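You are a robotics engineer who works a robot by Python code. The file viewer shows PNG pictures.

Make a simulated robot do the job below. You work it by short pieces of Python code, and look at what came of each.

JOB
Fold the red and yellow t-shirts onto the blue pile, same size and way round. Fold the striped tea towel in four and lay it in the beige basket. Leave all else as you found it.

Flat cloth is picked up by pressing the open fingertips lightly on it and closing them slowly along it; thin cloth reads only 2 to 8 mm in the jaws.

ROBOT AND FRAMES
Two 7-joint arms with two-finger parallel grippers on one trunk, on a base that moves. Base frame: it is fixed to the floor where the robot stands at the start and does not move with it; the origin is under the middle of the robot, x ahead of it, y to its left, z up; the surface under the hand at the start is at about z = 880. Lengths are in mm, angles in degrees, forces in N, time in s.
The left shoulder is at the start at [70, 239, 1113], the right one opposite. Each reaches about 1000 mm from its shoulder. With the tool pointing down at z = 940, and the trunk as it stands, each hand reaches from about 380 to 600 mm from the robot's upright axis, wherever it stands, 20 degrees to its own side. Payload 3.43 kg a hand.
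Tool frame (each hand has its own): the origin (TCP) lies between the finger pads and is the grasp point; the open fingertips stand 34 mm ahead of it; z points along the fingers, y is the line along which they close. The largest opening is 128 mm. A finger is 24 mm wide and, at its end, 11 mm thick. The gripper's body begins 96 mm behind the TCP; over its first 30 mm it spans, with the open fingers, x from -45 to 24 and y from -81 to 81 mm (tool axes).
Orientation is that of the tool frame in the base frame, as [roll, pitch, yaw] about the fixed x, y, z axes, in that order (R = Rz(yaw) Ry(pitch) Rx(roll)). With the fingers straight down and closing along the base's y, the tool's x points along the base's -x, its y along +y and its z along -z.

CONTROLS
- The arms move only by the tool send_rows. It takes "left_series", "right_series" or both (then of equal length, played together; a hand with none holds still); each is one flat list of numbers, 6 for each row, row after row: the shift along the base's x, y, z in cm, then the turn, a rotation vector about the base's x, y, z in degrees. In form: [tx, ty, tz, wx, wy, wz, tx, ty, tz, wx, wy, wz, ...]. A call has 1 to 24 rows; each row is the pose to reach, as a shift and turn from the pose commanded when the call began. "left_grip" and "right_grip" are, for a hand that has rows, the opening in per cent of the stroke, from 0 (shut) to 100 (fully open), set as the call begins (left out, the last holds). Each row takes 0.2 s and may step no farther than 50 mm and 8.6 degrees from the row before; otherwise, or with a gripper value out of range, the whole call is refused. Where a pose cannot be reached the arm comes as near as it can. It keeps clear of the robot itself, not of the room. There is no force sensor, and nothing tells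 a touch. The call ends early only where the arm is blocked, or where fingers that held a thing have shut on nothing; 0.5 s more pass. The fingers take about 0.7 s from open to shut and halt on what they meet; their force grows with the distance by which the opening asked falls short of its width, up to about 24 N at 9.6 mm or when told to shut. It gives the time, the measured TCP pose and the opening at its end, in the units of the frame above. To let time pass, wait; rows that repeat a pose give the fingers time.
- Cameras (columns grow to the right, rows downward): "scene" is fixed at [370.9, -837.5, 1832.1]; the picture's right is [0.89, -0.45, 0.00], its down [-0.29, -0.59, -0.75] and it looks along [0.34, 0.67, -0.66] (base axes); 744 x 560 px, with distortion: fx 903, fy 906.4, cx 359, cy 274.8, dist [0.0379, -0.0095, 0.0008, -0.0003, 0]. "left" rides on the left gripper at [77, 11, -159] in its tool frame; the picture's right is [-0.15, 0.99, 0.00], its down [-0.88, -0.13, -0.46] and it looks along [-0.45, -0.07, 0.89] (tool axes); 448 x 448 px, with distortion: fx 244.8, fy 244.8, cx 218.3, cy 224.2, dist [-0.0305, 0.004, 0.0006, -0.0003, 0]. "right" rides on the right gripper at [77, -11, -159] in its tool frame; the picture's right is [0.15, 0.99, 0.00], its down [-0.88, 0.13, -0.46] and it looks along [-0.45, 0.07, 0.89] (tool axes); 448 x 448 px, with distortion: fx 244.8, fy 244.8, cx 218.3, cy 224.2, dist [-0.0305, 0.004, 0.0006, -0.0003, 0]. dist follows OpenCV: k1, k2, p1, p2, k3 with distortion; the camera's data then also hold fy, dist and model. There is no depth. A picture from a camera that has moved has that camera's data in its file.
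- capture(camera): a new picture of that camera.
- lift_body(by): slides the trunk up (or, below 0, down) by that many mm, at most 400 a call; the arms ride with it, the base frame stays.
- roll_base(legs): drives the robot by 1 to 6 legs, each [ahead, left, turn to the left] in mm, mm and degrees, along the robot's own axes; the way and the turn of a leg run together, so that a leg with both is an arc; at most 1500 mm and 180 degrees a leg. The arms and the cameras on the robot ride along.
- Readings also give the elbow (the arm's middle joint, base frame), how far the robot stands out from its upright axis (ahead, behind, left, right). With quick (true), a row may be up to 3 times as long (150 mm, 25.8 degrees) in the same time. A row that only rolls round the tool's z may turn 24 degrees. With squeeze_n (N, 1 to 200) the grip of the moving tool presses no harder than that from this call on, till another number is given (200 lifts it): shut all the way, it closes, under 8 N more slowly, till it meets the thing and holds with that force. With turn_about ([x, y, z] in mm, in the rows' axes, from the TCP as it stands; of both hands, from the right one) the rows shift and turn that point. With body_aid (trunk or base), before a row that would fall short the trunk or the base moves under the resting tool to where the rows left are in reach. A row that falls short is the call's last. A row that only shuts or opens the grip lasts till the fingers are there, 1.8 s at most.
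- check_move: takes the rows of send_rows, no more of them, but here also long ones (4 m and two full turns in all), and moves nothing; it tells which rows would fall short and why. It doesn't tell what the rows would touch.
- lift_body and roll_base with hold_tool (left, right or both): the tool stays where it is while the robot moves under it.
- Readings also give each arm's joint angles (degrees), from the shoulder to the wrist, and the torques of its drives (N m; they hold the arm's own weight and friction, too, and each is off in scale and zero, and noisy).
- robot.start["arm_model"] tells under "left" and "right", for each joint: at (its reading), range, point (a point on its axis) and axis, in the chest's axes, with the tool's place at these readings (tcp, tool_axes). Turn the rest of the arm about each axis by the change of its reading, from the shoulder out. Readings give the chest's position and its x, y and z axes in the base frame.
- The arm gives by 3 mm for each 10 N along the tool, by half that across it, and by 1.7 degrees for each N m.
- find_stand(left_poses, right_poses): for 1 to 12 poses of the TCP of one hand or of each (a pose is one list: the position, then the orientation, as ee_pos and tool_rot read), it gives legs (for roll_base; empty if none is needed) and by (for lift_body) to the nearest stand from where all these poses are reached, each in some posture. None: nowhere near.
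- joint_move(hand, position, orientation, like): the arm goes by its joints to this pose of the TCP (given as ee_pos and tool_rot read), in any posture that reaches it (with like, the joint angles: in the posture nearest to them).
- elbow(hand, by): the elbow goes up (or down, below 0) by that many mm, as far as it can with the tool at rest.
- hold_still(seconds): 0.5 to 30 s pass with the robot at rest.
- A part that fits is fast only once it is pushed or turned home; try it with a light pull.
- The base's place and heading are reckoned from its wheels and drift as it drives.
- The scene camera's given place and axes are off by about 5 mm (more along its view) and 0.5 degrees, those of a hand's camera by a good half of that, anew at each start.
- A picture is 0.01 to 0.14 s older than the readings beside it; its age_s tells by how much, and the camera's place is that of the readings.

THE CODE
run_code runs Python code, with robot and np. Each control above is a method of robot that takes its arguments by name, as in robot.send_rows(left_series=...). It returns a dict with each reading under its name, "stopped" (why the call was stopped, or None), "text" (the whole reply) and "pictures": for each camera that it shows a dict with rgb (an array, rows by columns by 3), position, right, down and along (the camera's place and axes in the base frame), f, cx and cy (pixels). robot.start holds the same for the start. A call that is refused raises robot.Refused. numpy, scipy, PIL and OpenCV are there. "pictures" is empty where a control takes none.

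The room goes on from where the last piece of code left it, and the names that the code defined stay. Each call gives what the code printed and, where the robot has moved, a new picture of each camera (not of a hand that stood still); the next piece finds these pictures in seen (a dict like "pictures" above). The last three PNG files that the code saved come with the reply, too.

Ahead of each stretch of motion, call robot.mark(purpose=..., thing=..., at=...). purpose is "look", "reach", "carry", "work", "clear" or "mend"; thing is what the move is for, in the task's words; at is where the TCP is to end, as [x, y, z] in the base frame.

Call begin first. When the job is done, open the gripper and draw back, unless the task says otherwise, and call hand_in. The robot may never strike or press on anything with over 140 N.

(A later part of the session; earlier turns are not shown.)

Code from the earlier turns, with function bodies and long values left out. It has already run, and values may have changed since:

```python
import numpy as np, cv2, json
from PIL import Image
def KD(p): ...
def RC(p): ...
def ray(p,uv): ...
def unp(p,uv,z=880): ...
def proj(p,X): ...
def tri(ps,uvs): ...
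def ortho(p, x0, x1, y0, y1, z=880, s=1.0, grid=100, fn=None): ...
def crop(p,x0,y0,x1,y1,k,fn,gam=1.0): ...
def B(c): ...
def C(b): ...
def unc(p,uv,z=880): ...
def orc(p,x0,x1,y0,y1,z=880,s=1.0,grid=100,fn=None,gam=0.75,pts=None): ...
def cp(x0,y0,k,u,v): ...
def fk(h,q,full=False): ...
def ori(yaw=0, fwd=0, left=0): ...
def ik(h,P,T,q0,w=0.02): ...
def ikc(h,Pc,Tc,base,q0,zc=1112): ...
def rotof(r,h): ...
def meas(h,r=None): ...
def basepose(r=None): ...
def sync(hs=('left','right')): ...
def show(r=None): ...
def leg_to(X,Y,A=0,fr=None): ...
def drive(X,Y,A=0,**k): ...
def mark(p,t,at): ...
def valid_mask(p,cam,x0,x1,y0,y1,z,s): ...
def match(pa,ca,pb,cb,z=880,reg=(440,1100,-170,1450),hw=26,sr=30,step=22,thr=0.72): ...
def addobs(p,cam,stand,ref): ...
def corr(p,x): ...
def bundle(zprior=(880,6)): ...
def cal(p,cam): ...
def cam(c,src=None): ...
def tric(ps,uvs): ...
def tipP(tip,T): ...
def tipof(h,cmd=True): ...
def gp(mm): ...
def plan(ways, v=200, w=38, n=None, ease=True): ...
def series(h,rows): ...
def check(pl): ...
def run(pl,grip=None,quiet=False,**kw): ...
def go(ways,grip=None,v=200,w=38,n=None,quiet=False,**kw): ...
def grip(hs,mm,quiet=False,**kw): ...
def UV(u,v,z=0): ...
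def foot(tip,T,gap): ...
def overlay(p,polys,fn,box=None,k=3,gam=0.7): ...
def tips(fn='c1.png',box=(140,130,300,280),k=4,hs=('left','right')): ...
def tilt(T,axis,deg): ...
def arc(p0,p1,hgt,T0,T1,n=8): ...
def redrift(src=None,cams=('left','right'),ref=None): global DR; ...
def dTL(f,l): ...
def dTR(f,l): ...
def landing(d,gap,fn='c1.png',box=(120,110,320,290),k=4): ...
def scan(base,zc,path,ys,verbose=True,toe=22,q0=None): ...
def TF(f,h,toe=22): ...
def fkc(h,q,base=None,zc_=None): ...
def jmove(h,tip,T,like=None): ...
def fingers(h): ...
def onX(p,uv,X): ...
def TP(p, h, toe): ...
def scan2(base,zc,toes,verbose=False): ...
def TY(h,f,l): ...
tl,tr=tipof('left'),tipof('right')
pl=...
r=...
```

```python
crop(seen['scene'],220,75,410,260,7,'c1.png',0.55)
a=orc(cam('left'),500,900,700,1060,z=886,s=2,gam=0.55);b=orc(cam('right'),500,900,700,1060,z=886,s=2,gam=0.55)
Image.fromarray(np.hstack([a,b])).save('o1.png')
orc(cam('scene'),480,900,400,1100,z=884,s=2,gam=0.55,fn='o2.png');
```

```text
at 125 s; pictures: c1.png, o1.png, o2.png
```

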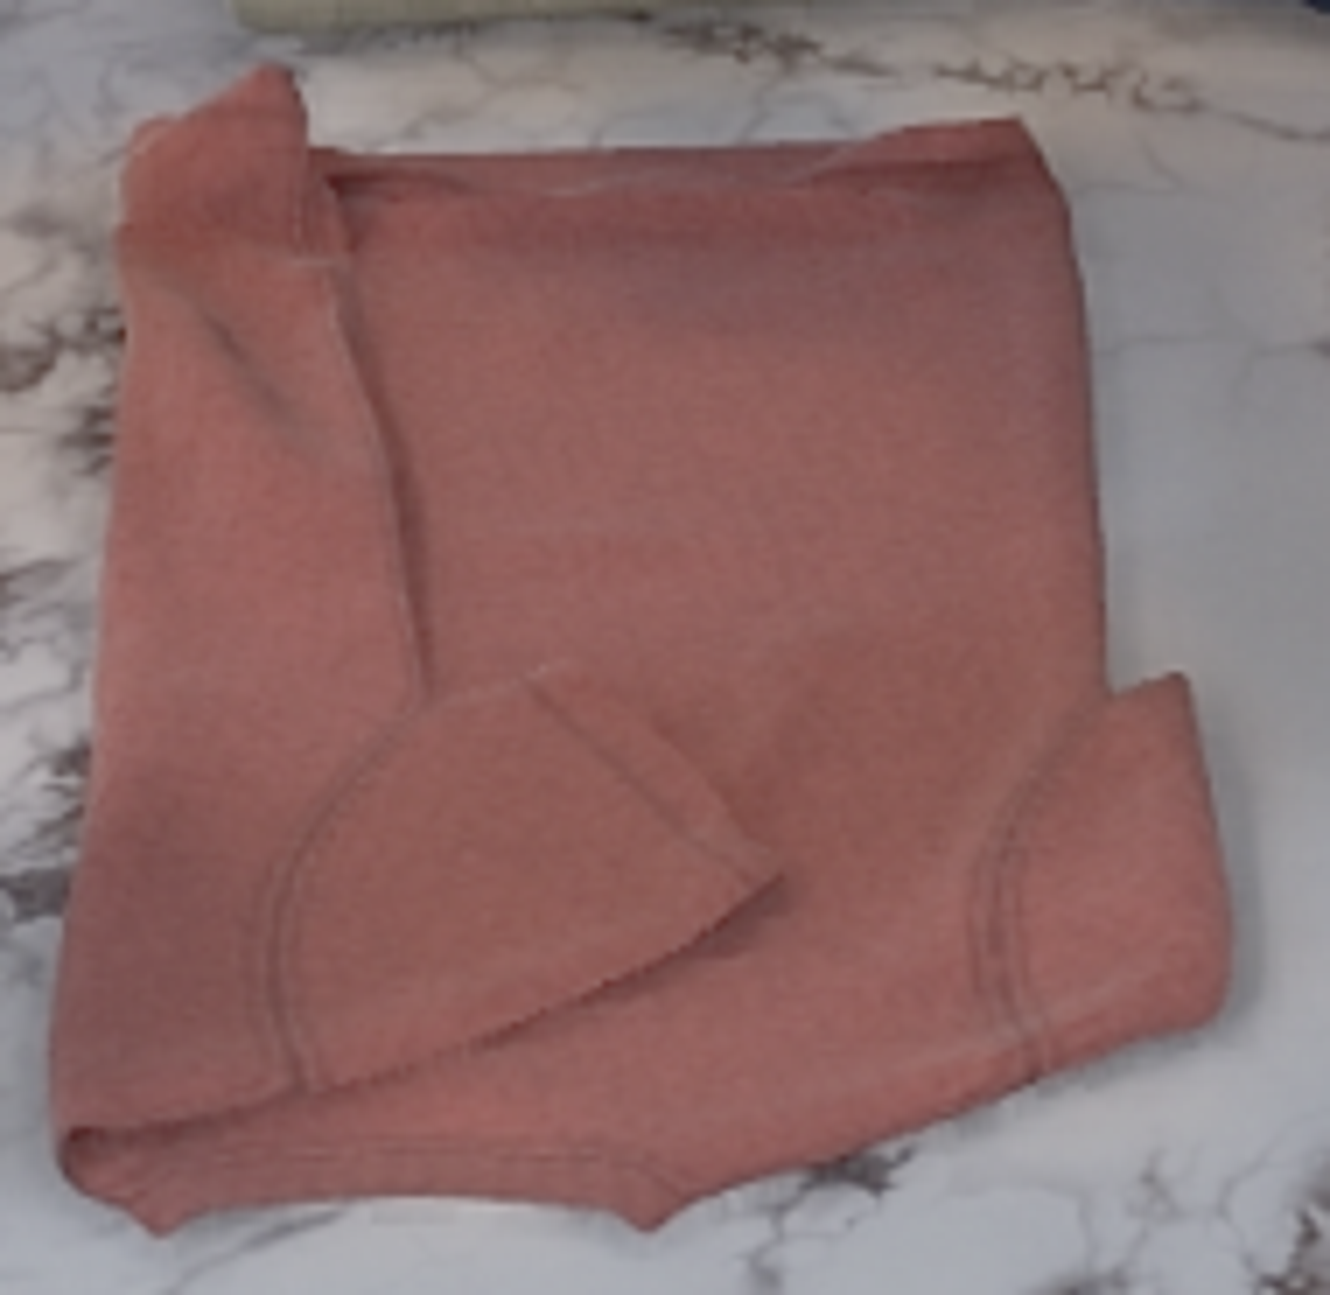

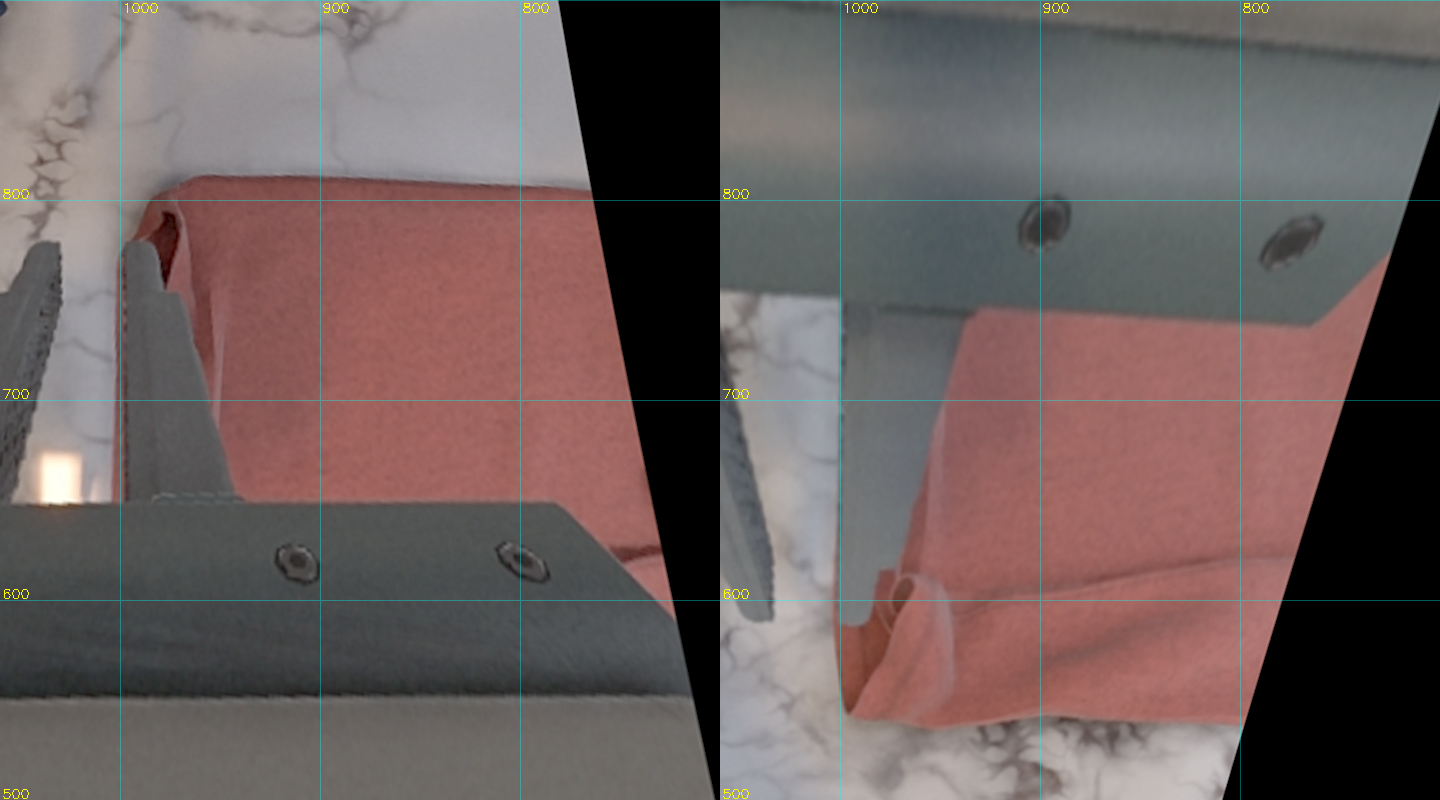

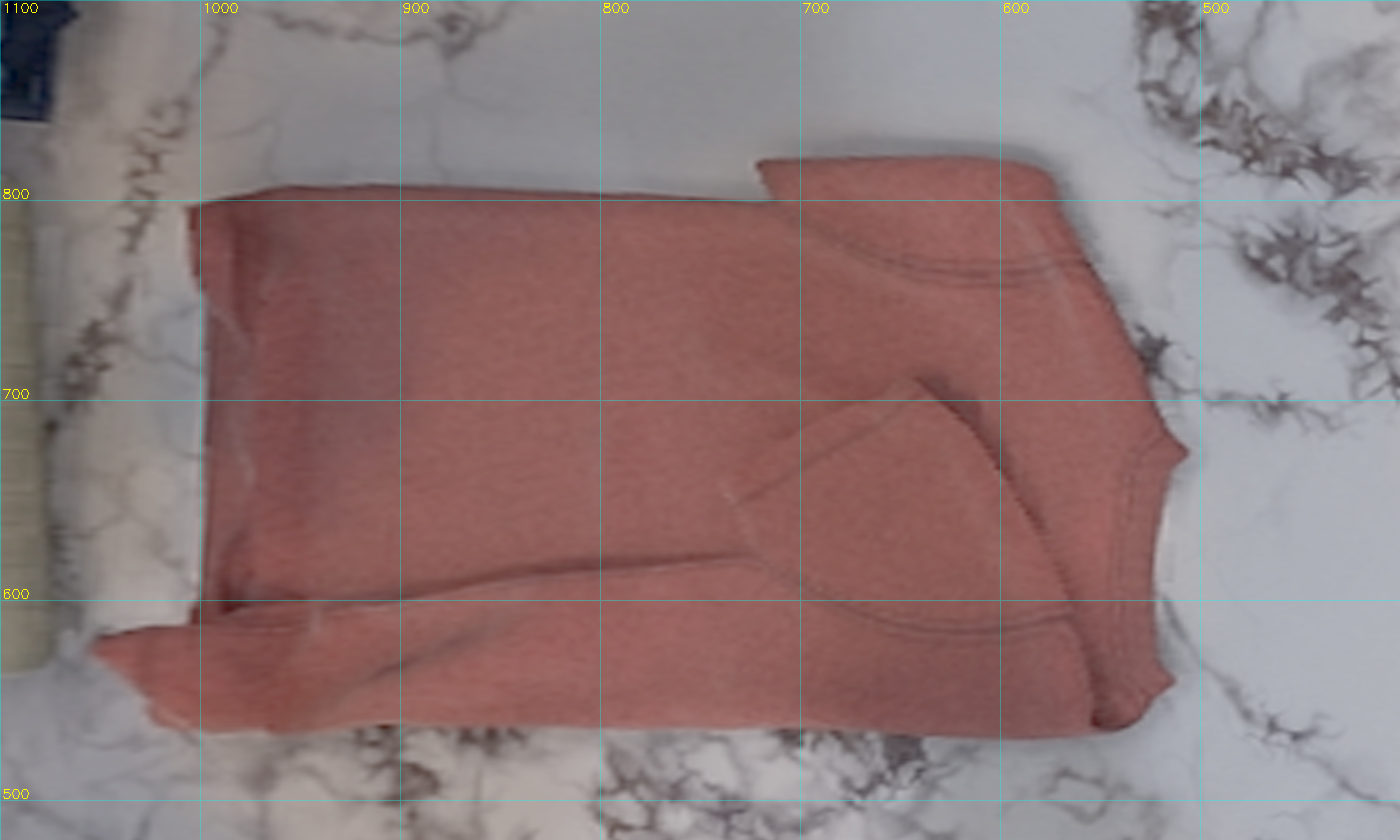

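```python
def TX(h,f,yaw=0): return tilt(ori((-90 if h=='left' else 90)+yaw),[0,1,0],-f)
gL=np.array([794,952,880.]); gR=np.array([805,615,880.])
mark('reach','red t-shirt',gR+[0,0,37])
pl=plan({'left':[([790,975,965],ori(-125,2)),(gL+[0,0,30],TX('left',0))],'right':[([690,730,965],ori(55,2)),(gR+[0,0,35],TX('right',0))]},v=230,w=42)
r=check(pl)
if 'every row' in r['text']: r=run(pl,grip={'left':30,'right':42})
```

```text
every row is in reach
t 129.3 stopped None base [132.7 743.2   0.3] chest z 1112.7
  left [794.2 952.8 943.9] zdir [-0. -0. -1.] ydir [ 1. -0. -0.] gap 29.8 q [114, 32, -119, 90, 111, -75, -39] err [ 0.2  0.8 -0.1]
  right [805.  616.1 949.4] zdir [ 0.01  0.   -1.  ] ydir [-1.   -0.   -0.01] gap 41.5 q [98, 27, -91, 86, 96, -93, -30] err [-0.   1.1  0.4]
at 129 s; pictures: scene, right, left
```

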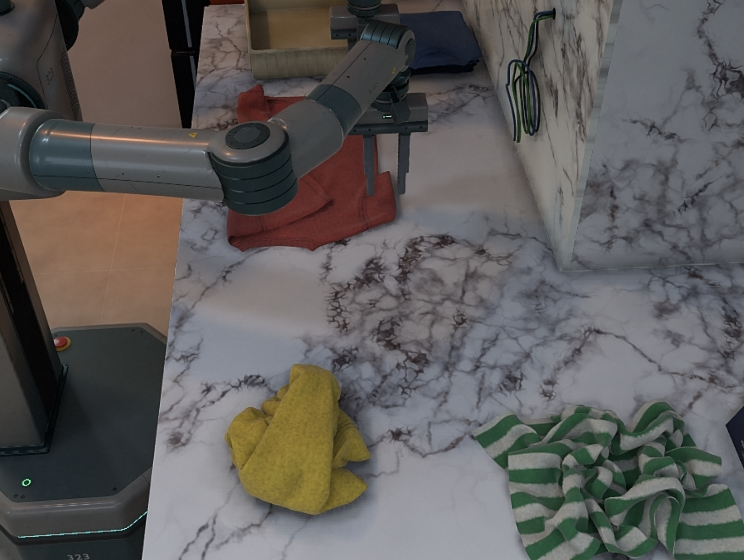

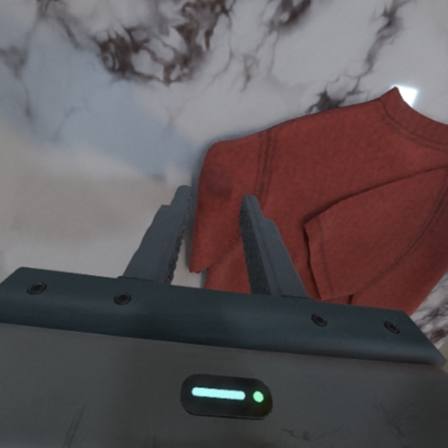

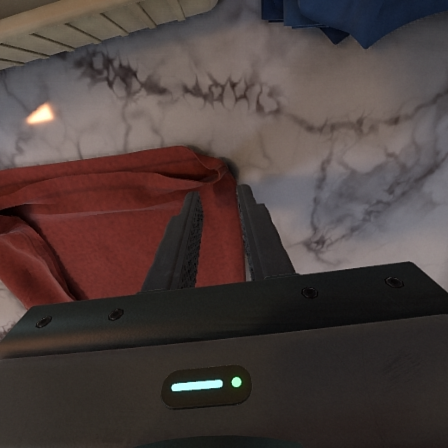

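```python
def land2(d,fn='c1.png',box=(140,130,300,290),k=5):
    Image.fromarray(np.hstack([overlay(cam(h),foot(np.array(t,float),T,g),None,box,k,.55) for h,(t,T,g) in d.items()])).save(fn)
land2({'left':(gL+[0,0,4],TX('left',0),30),'right':(gR+[0,0,6],TX('right',0),42)})
```

```text
at 129 s; pictures: c1.png
```

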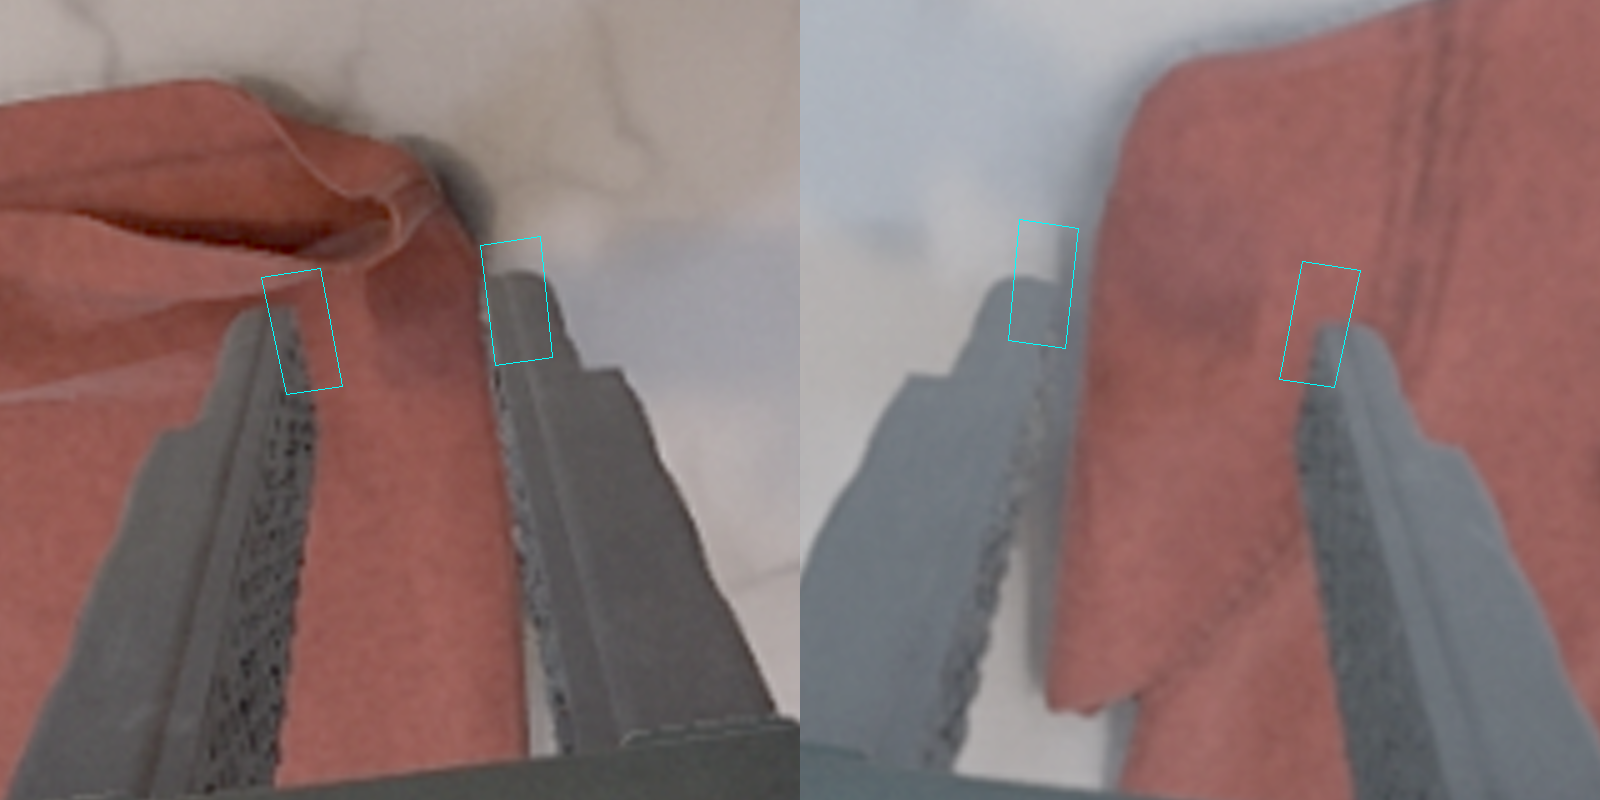

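```python
TLs=TX('left',-3);TRs=TX('right',-4)
gL=gL+[-1,-3,0]; gR=gR+[-2,0,0]
r=go({'left':[(gL+[0,0,0.3],TLs)],'right':[(gR+[0,0,2.0],TRs)]},v=70,quiet=True)
r=grip(['left','right'],0,squeeze_n=16)
```

```text
t 132.8 stopped None base [132.7 743.2   0.3] chest z 1112.8
  left [794.5 950.  916.6] zdir [-0.05 -0.   -1.  ] ydir [ 1.    0.   -0.05] gap 3.2 q [111, 31, -118, 88, 112, -76, -41] err [-0.3  1.   2.3]
  right [805.  617.  917.6] zdir [-0.07 -0.   -1.  ] ydir [-1.   -0.    0.07] gap 4.8 q [95, 26, -91, 83, 97, -94, -33] err [-0.3  2.   1.7]
at 133 s; pictures: scene, right, left
```

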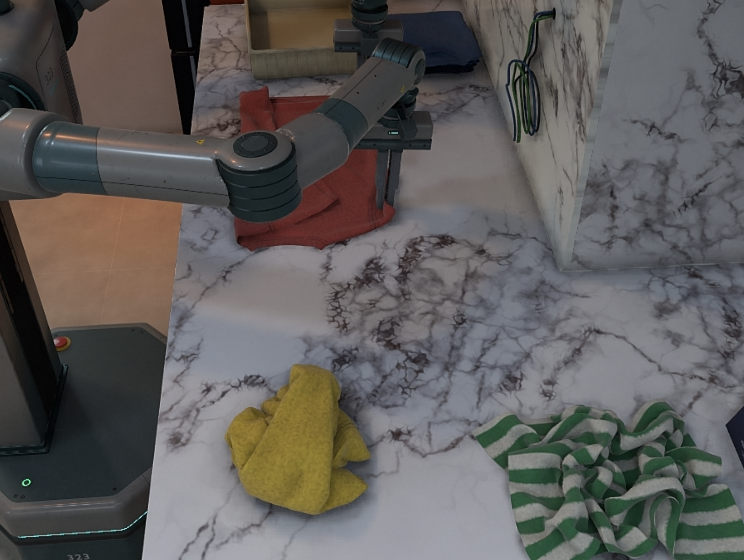

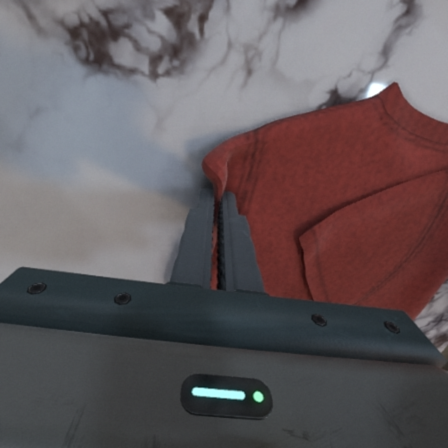

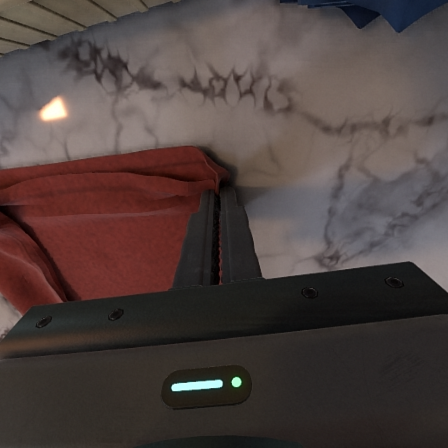

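```python
tips(box=(150,140,290,300),k=5)
orc(cam('scene'),480,900,400,1100,z=884,s=2,gam=0.55,fn='o2.png');
```

```text
at 133 s; pictures: c1.png, o2.png
```

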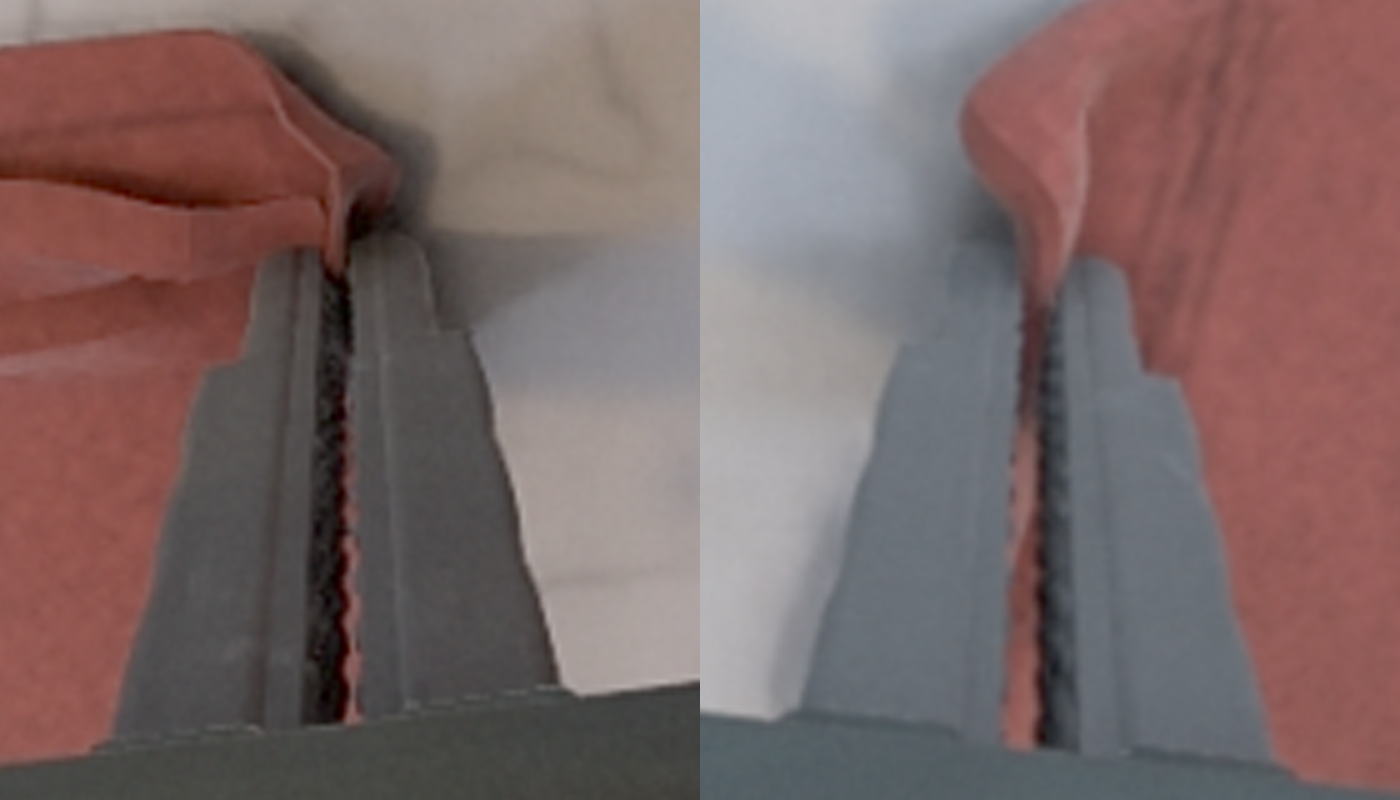

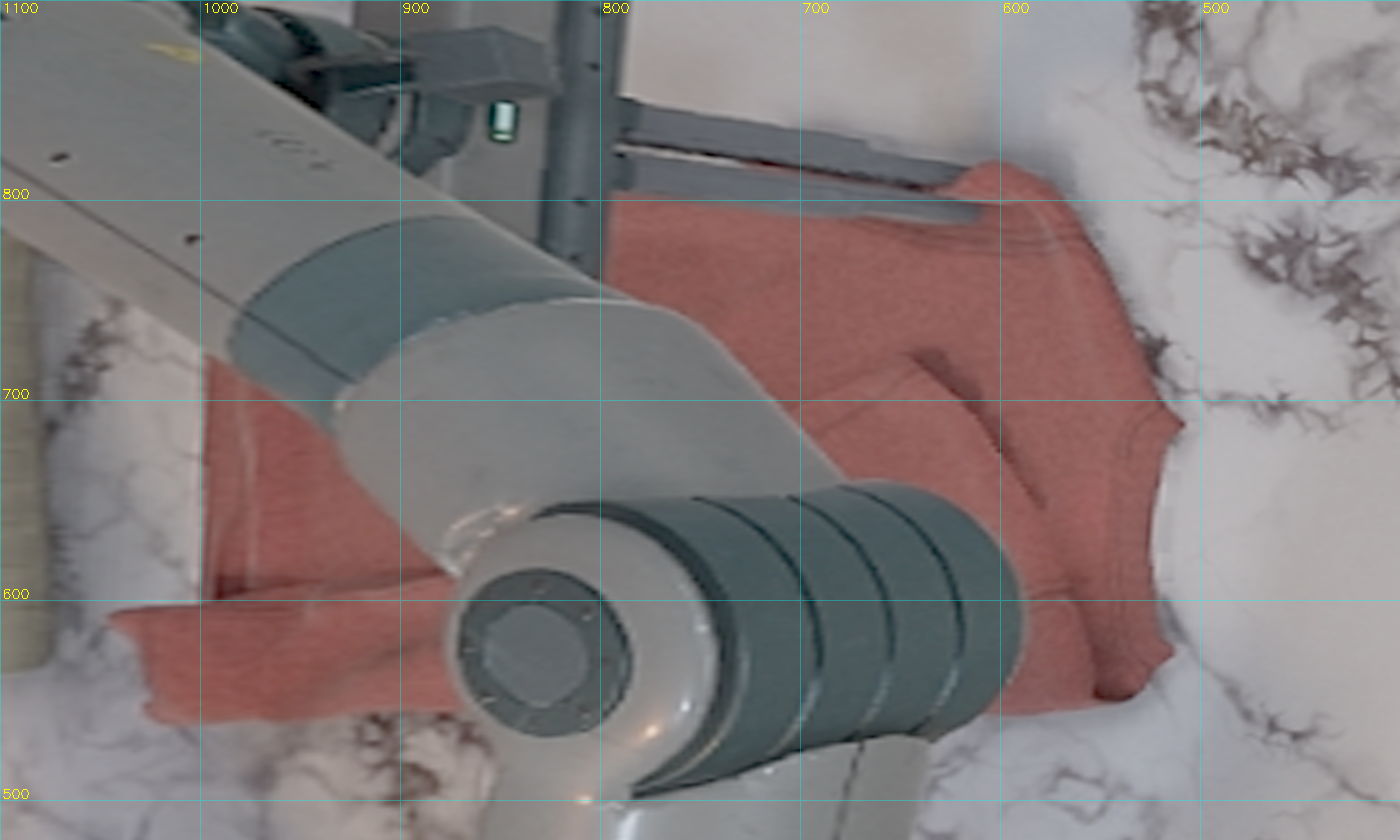

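```python
eL=np.array([688,949,894.]);eR=np.array([680,615,902.])
for f in(36,32,28):
    TLe=TX('left',f);TRe=TX('right',f-2)
    pl=plan({'left':arc(tipof('left')+[0,0,3],eL,42,TLs,TLe),'right':arc(tipof('right')+[0,0,3],eR,52,TRs,TRe)},v=100)
    r=check(pl)
    if 'every row' in r['text']:
        mark('work','red t-shirt',tipP(eR,TRe)); r=run(pl,squeeze_n=200); break
```

```text
every row is in reach
t 135.6 stopped None base [132.7 743.2   0.3] chest z 1112.2
  left [668.  949.8 921.5] zdir [ 0.59 -0.   -0.81] ydir [0.81 0.   0.59] gap 2.8 q [120, 42, -126, 142, 53, -71, 18] err [ 0.   0.8 -0. ]
  right [660.7 617.1 930.9] zdir [ 0.55 -0.   -0.83] ydir [-0.83  0.   -0.55] gap 4.3 q [99, 36, -97, 139, 61, -92, 15] err [-0.3  2.1  0.7]
at 136 s; pictures: scene, right, left
```

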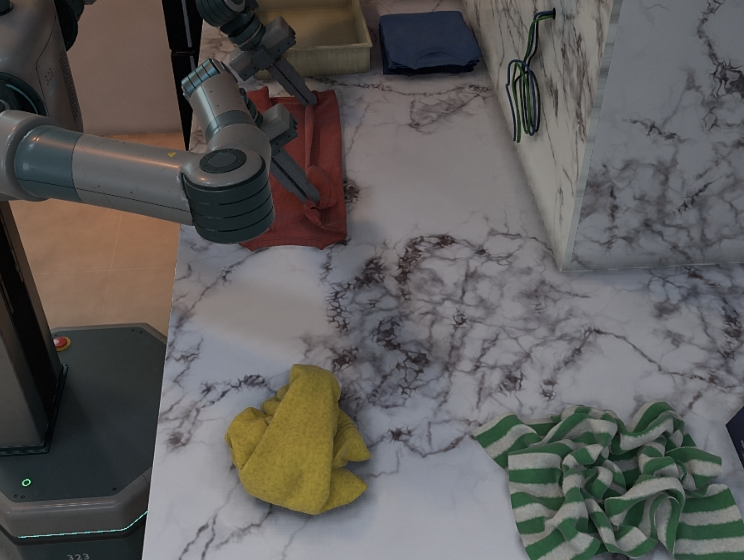

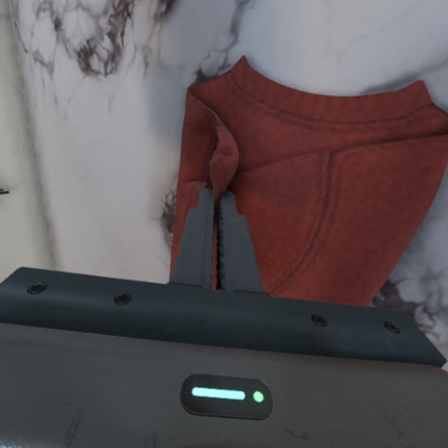

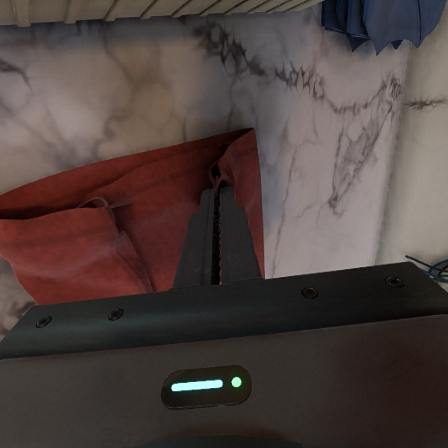

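```python
a=orc(cam('left'),500,820,750,1060,z=886,s=2,gam=0.55);b=orc(cam('right'),500,820,470,850,z=886,s=2,gam=0.55)
Image.fromarray(np.hstack([a,b])).save('o1.png')
crop(seen['scene'],220,75,410,260,6,'c1.png',0.55)
```

```text
at 136 s; pictures: o1.png, c1.png
```

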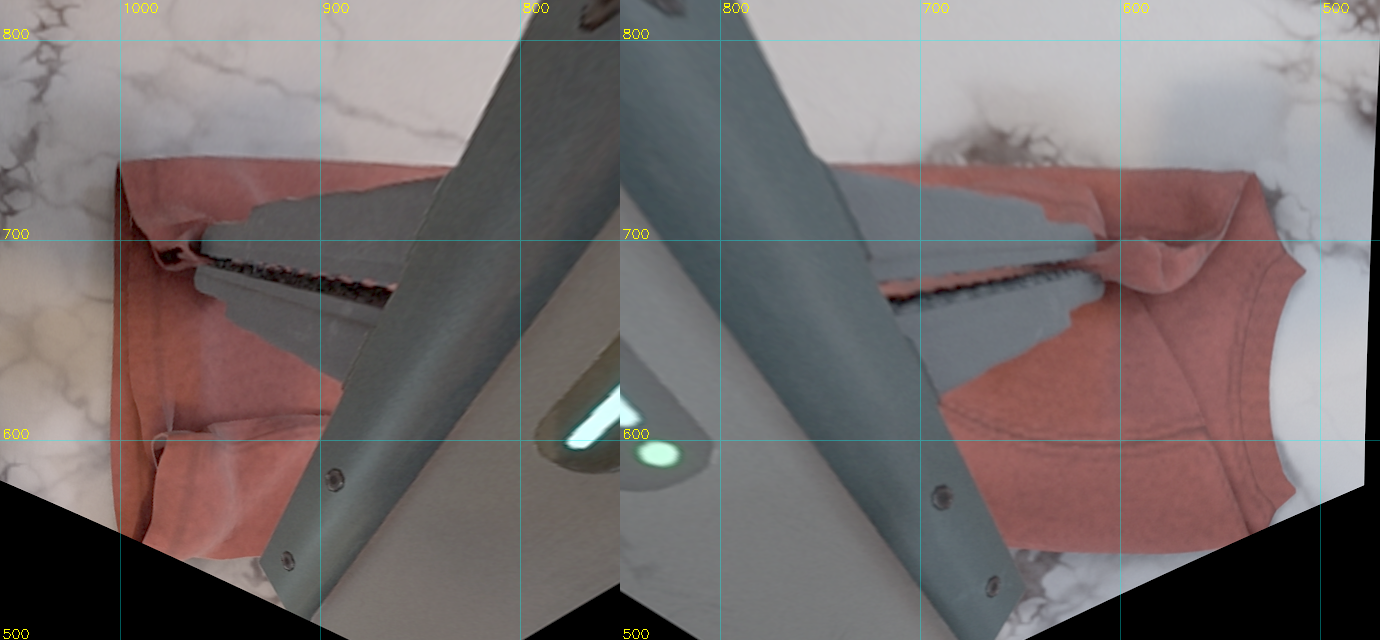

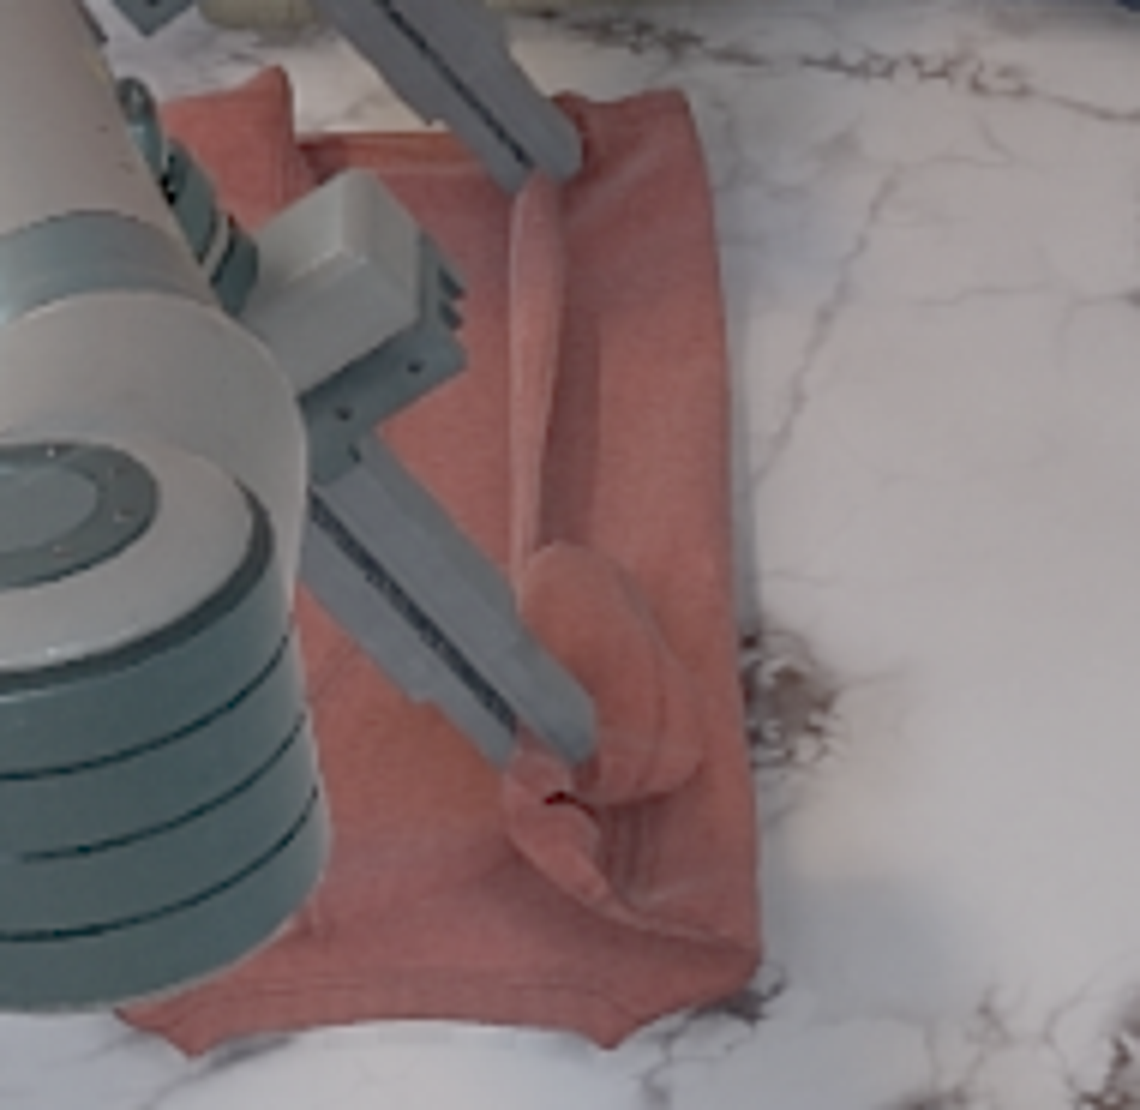

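```python
mark('clear','red t-shirt',(660,950,1000))
pl=plan({'left':[([678,949,896],TX('left',24)),([655,949,893],TX('left',10)),([632,949,894],TX('left',2)),([645,955,965],TX('left',0))],
         'right':[([668,615,904],TX('right',22)),([645,615,902],TX('right',10)),([622,615,903],TX('right',2)),([615,640,975],TX('right',0))]},v=[50,70,70,150])
r=check(pl)
if 'every row' in r['text']: r=run(pl,grip=20)
```

```text
every row is in reach
t 137.7 stopped None base [132.7 743.2   0.3] chest z 1111.6
  left [645.8 955.3 998.7] zdir [-0.  0. -1.] ydir [ 1. -0. -0.] gap 19.8 q [129, 41, -121, 118, 114, -74, -24] err [ 0.8  0.3 -0.3]
  right [ 614.9  641.1 1009.1] zdir [-0. -0. -1.] ydir [-1.  0.  0.] gap 20.4 q [106, 32, -86, 120, 107, -94, -1] err [-0.1  1.1  0.1]
at 138 s; pictures: scene, right, left
```

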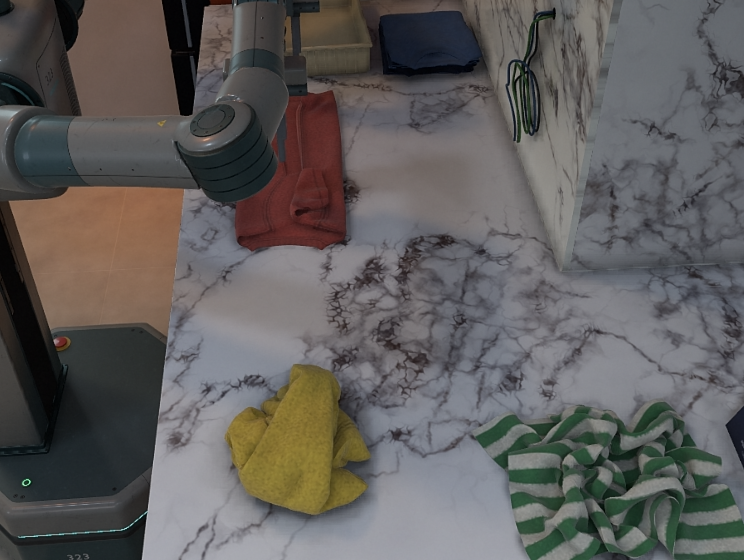

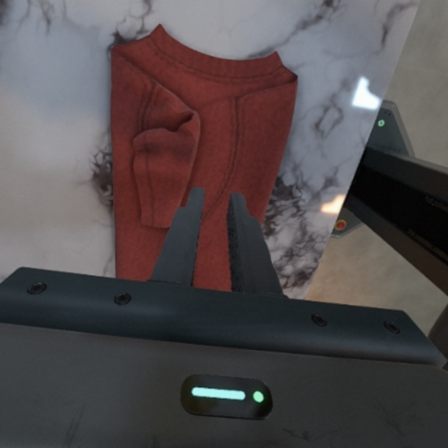

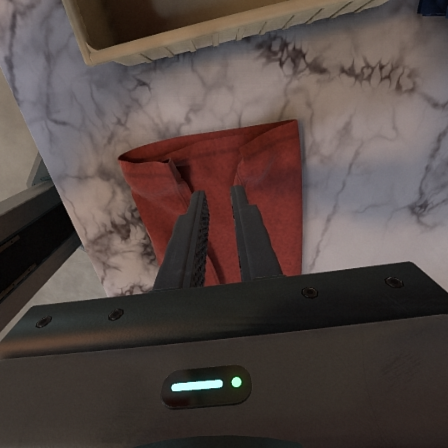

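```python
a=orc(cam('left'),480,820,750,1060,z=886,s=2,gam=0.55);b=orc(cam('right'),480,820,470,850,z=886,s=2,gam=0.55)
Image.fromarray(np.hstack([a,b])).save('o1.png')
crop(seen['scene'],220,75,410,260,6,'c1.png',0.55)
```

```text
at 138 s; pictures: o1.png, c1.png
```

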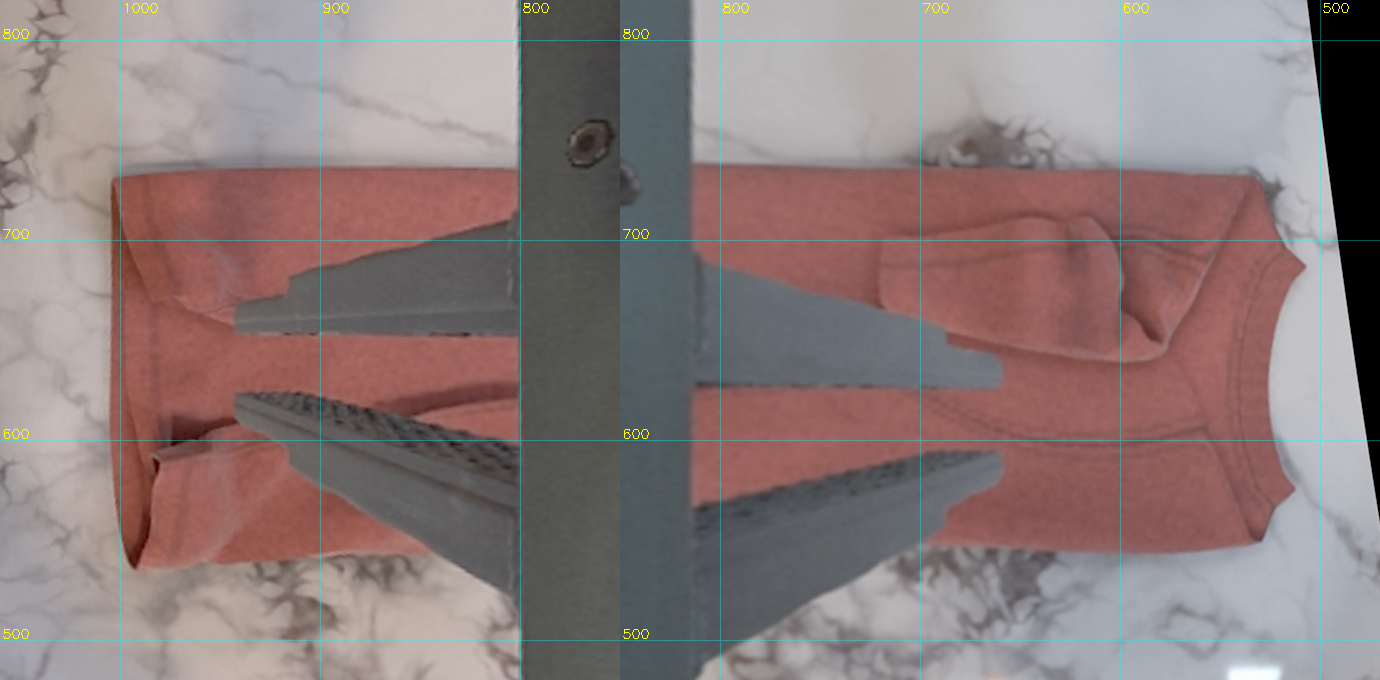

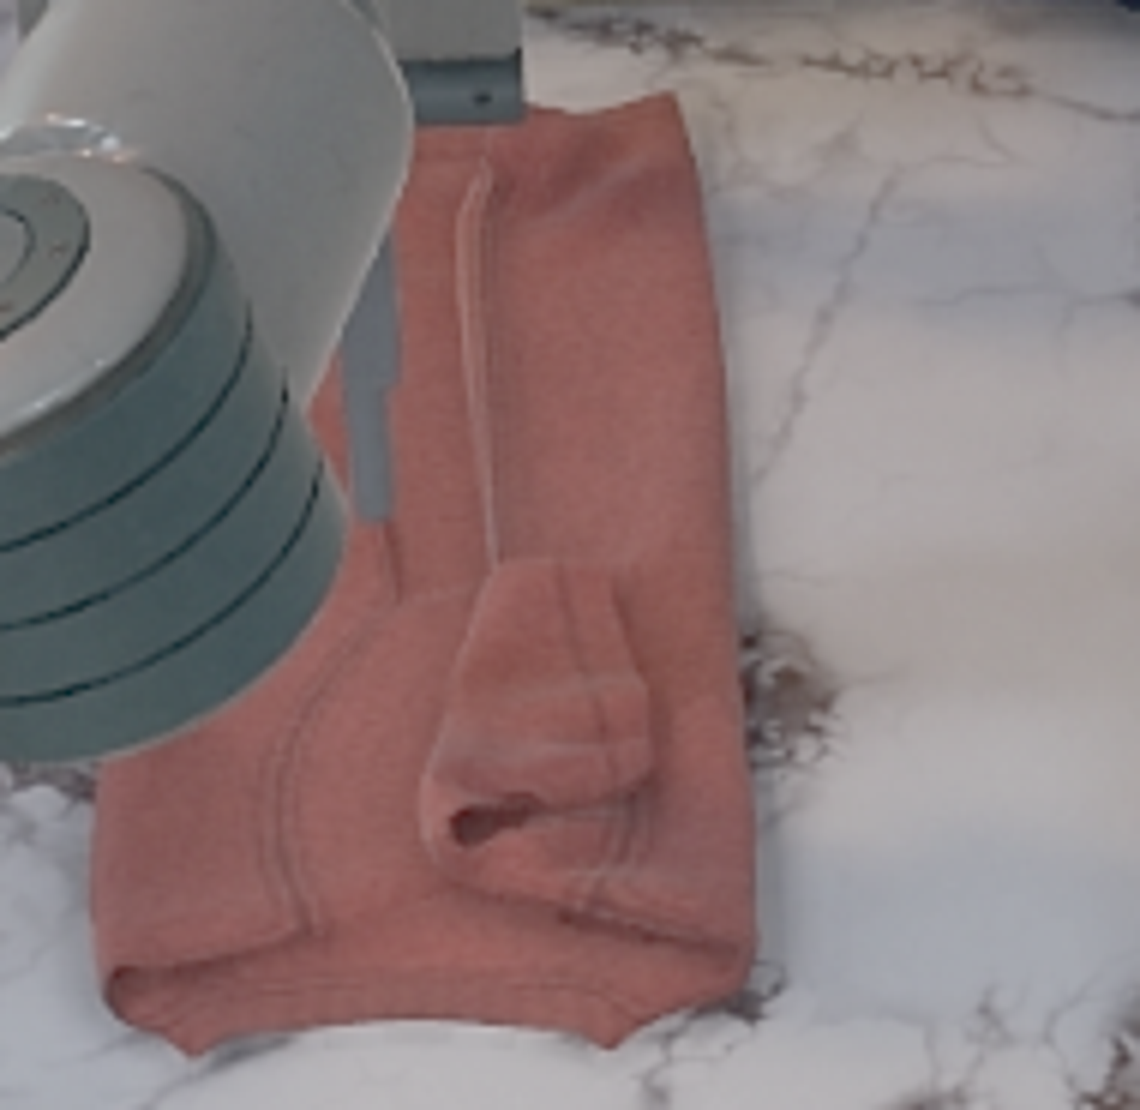

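```python
gL=np.array([712,988,880.]); gR=np.array([567,985,880.])
TLs=TY('left',0,-7);TRs=TY('right',13,-7)
mark('reach','red t-shirt',gL+[0,0,37])
pl=plan({'left':[([715,985,965],ori(-140,0)),(gL+[0,3,40],TLs)],'right':[([570,860,975],ori(35,10)),(gR+[-5,3,55],TRs)]},v=230,w=42)
r=check(pl)
if 'every row' in r['text']: r=run(pl,grip=40)
```

```text
every row is in reach
t 141.6 stopped None base [132.7 743.2   0.3] chest z 1112.3
  left [712.3 996.9 953.5] zdir [-0.   -0.12 -0.99] ydir [-0.   -0.99  0.12] gap 39.8 q [113, 48, -110, 108, 108, -77, -125] err [ 0.3  1.8 -0.2]
  right [553.9 993.9 967.8] zdir [ 0.22 -0.12 -0.97] ydir [ 0.    0.99 -0.13] gap 40.3 q [115, -22, -97, 89, 103, -86, 107] err [-0.4  1.8 -0.1]
at 142 s; pictures: scene, right, left
```

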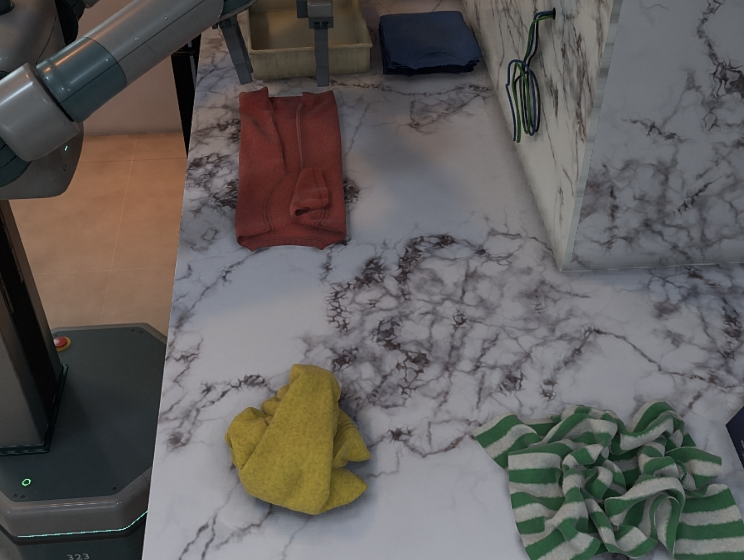

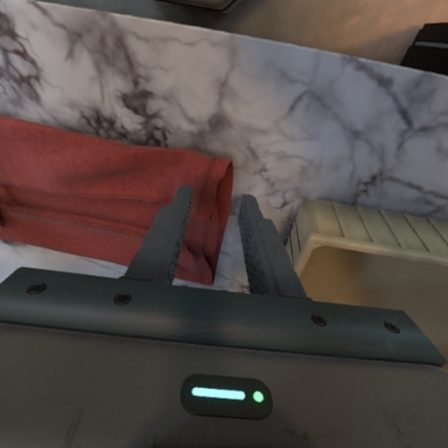

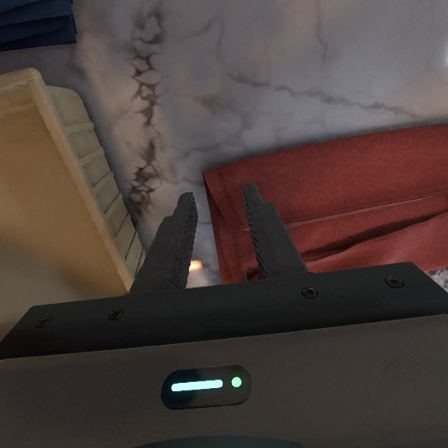

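```python
land2({'left':(gL+[0,0,4],TLs,40),'right':(gR+[0,0,6],TRs,40)})
```

```text
at 142 s; pictures: c1.png
```

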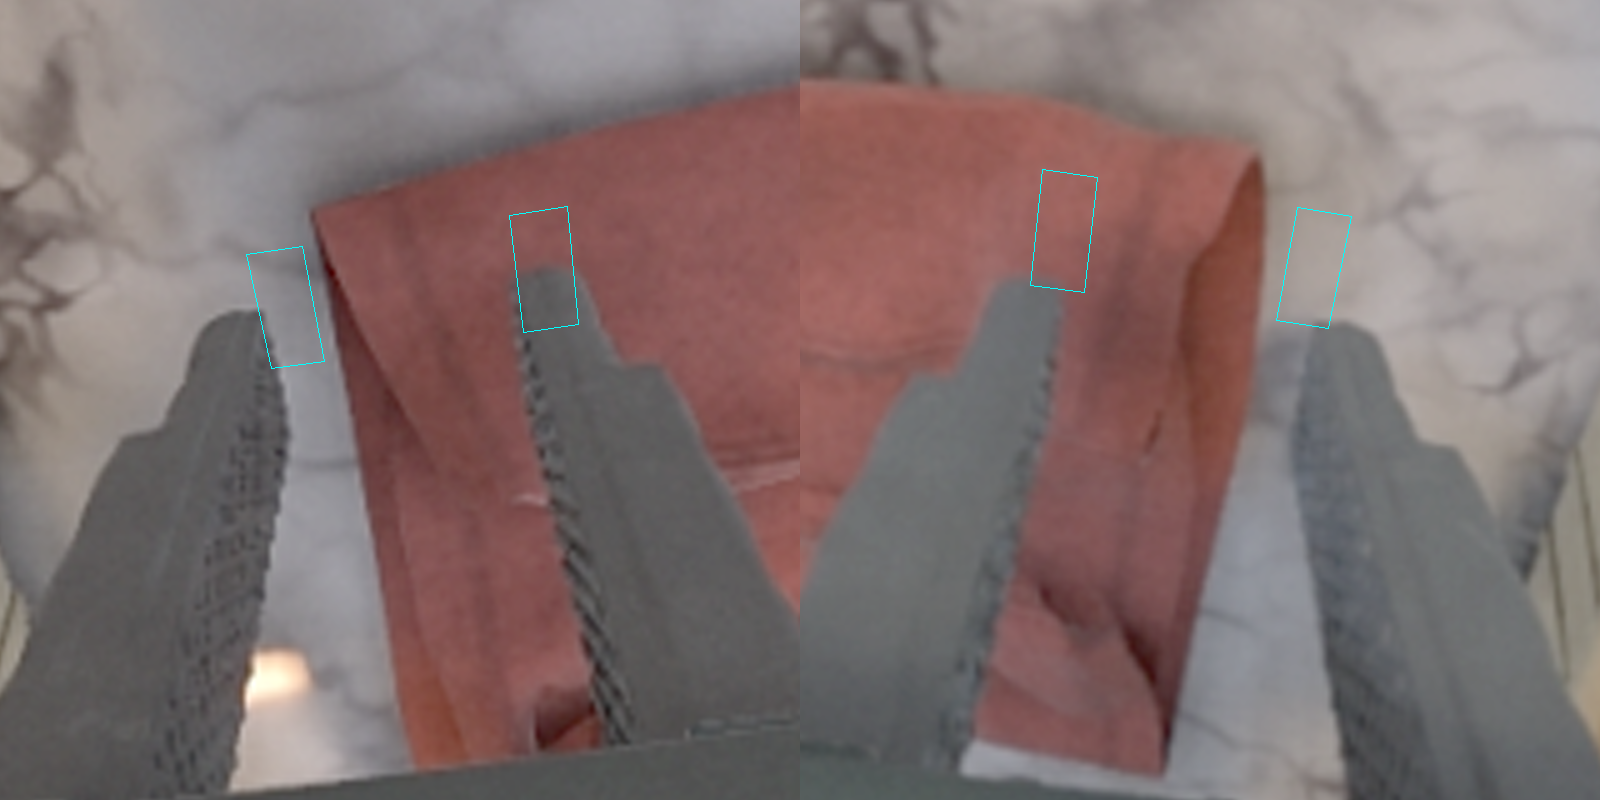

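```python
gL=gL+[0,-3,0]; gR=gR+[0,-3,0]
r=go({'left':[(gL+[0,0,2.3],TLs)],'right':[(gR+[0,0,4.5],TRs)]},v=70,quiet=True)
r=grip(['left','right'],0,squeeze_n=16)
print(unc(cal(robot.capture(camera='scene')['pictures']['scene'],'scene'),[(252,250)],883))
```

```text
t 145.1 stopped None base [132.7 743.2   0.3] chest z 1112.8
  left [712.  990.7 917.3] zdir [-0.   -0.12 -0.99] ydir [ 0.   -0.99  0.12] gap 4.6 q [110, 47, -112, 108, 105, -74, -123] err [0.  1.5 1.3]
  right [559.3 987.5 918.7] zdir [ 0.22 -0.12 -0.97] ydir [ 0.    0.99 -0.12] gap 3.3 q [110, -22, -101, 91, 99, -83, 109] err [-0.1  1.5  1.3]
[575.2677917  515.66904911 883.        ]
at 145 s; pictures: scene, right, left
```

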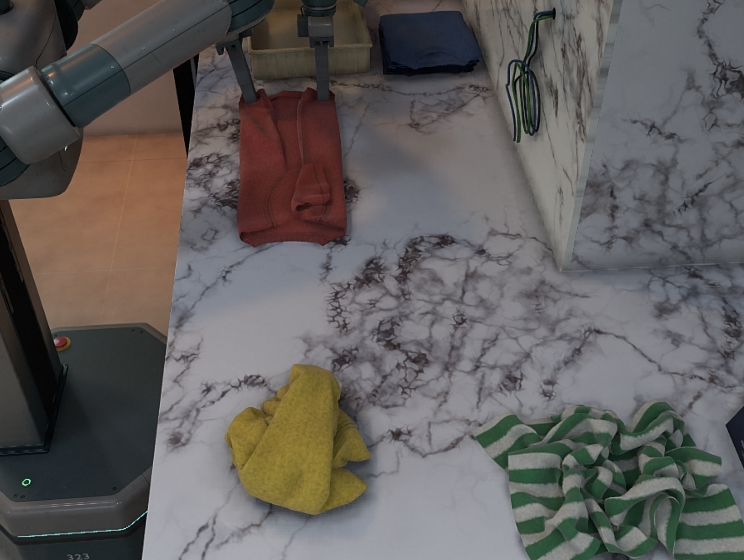

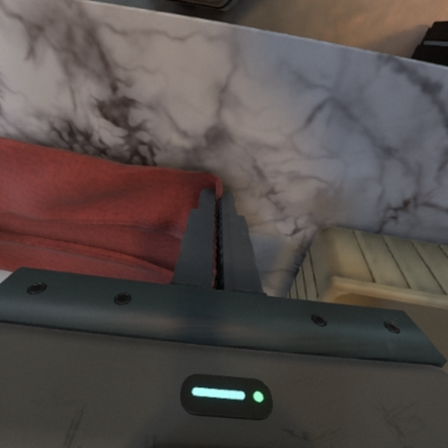

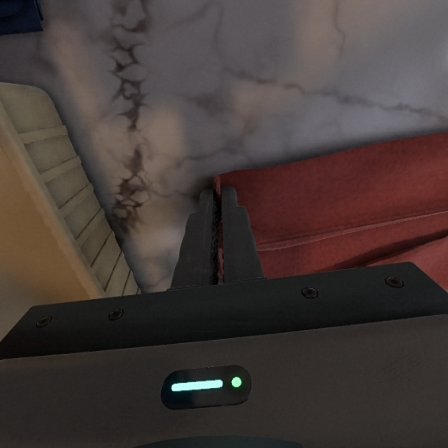

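```python
tips(box=(150,140,290,300),k=5)
orc(cam('scene'),480,800,450,1100,z=883,s=2,gam=0.55,fn='o2.png');
```

```text
at 145 s; pictures: c1.png, o2.png
```

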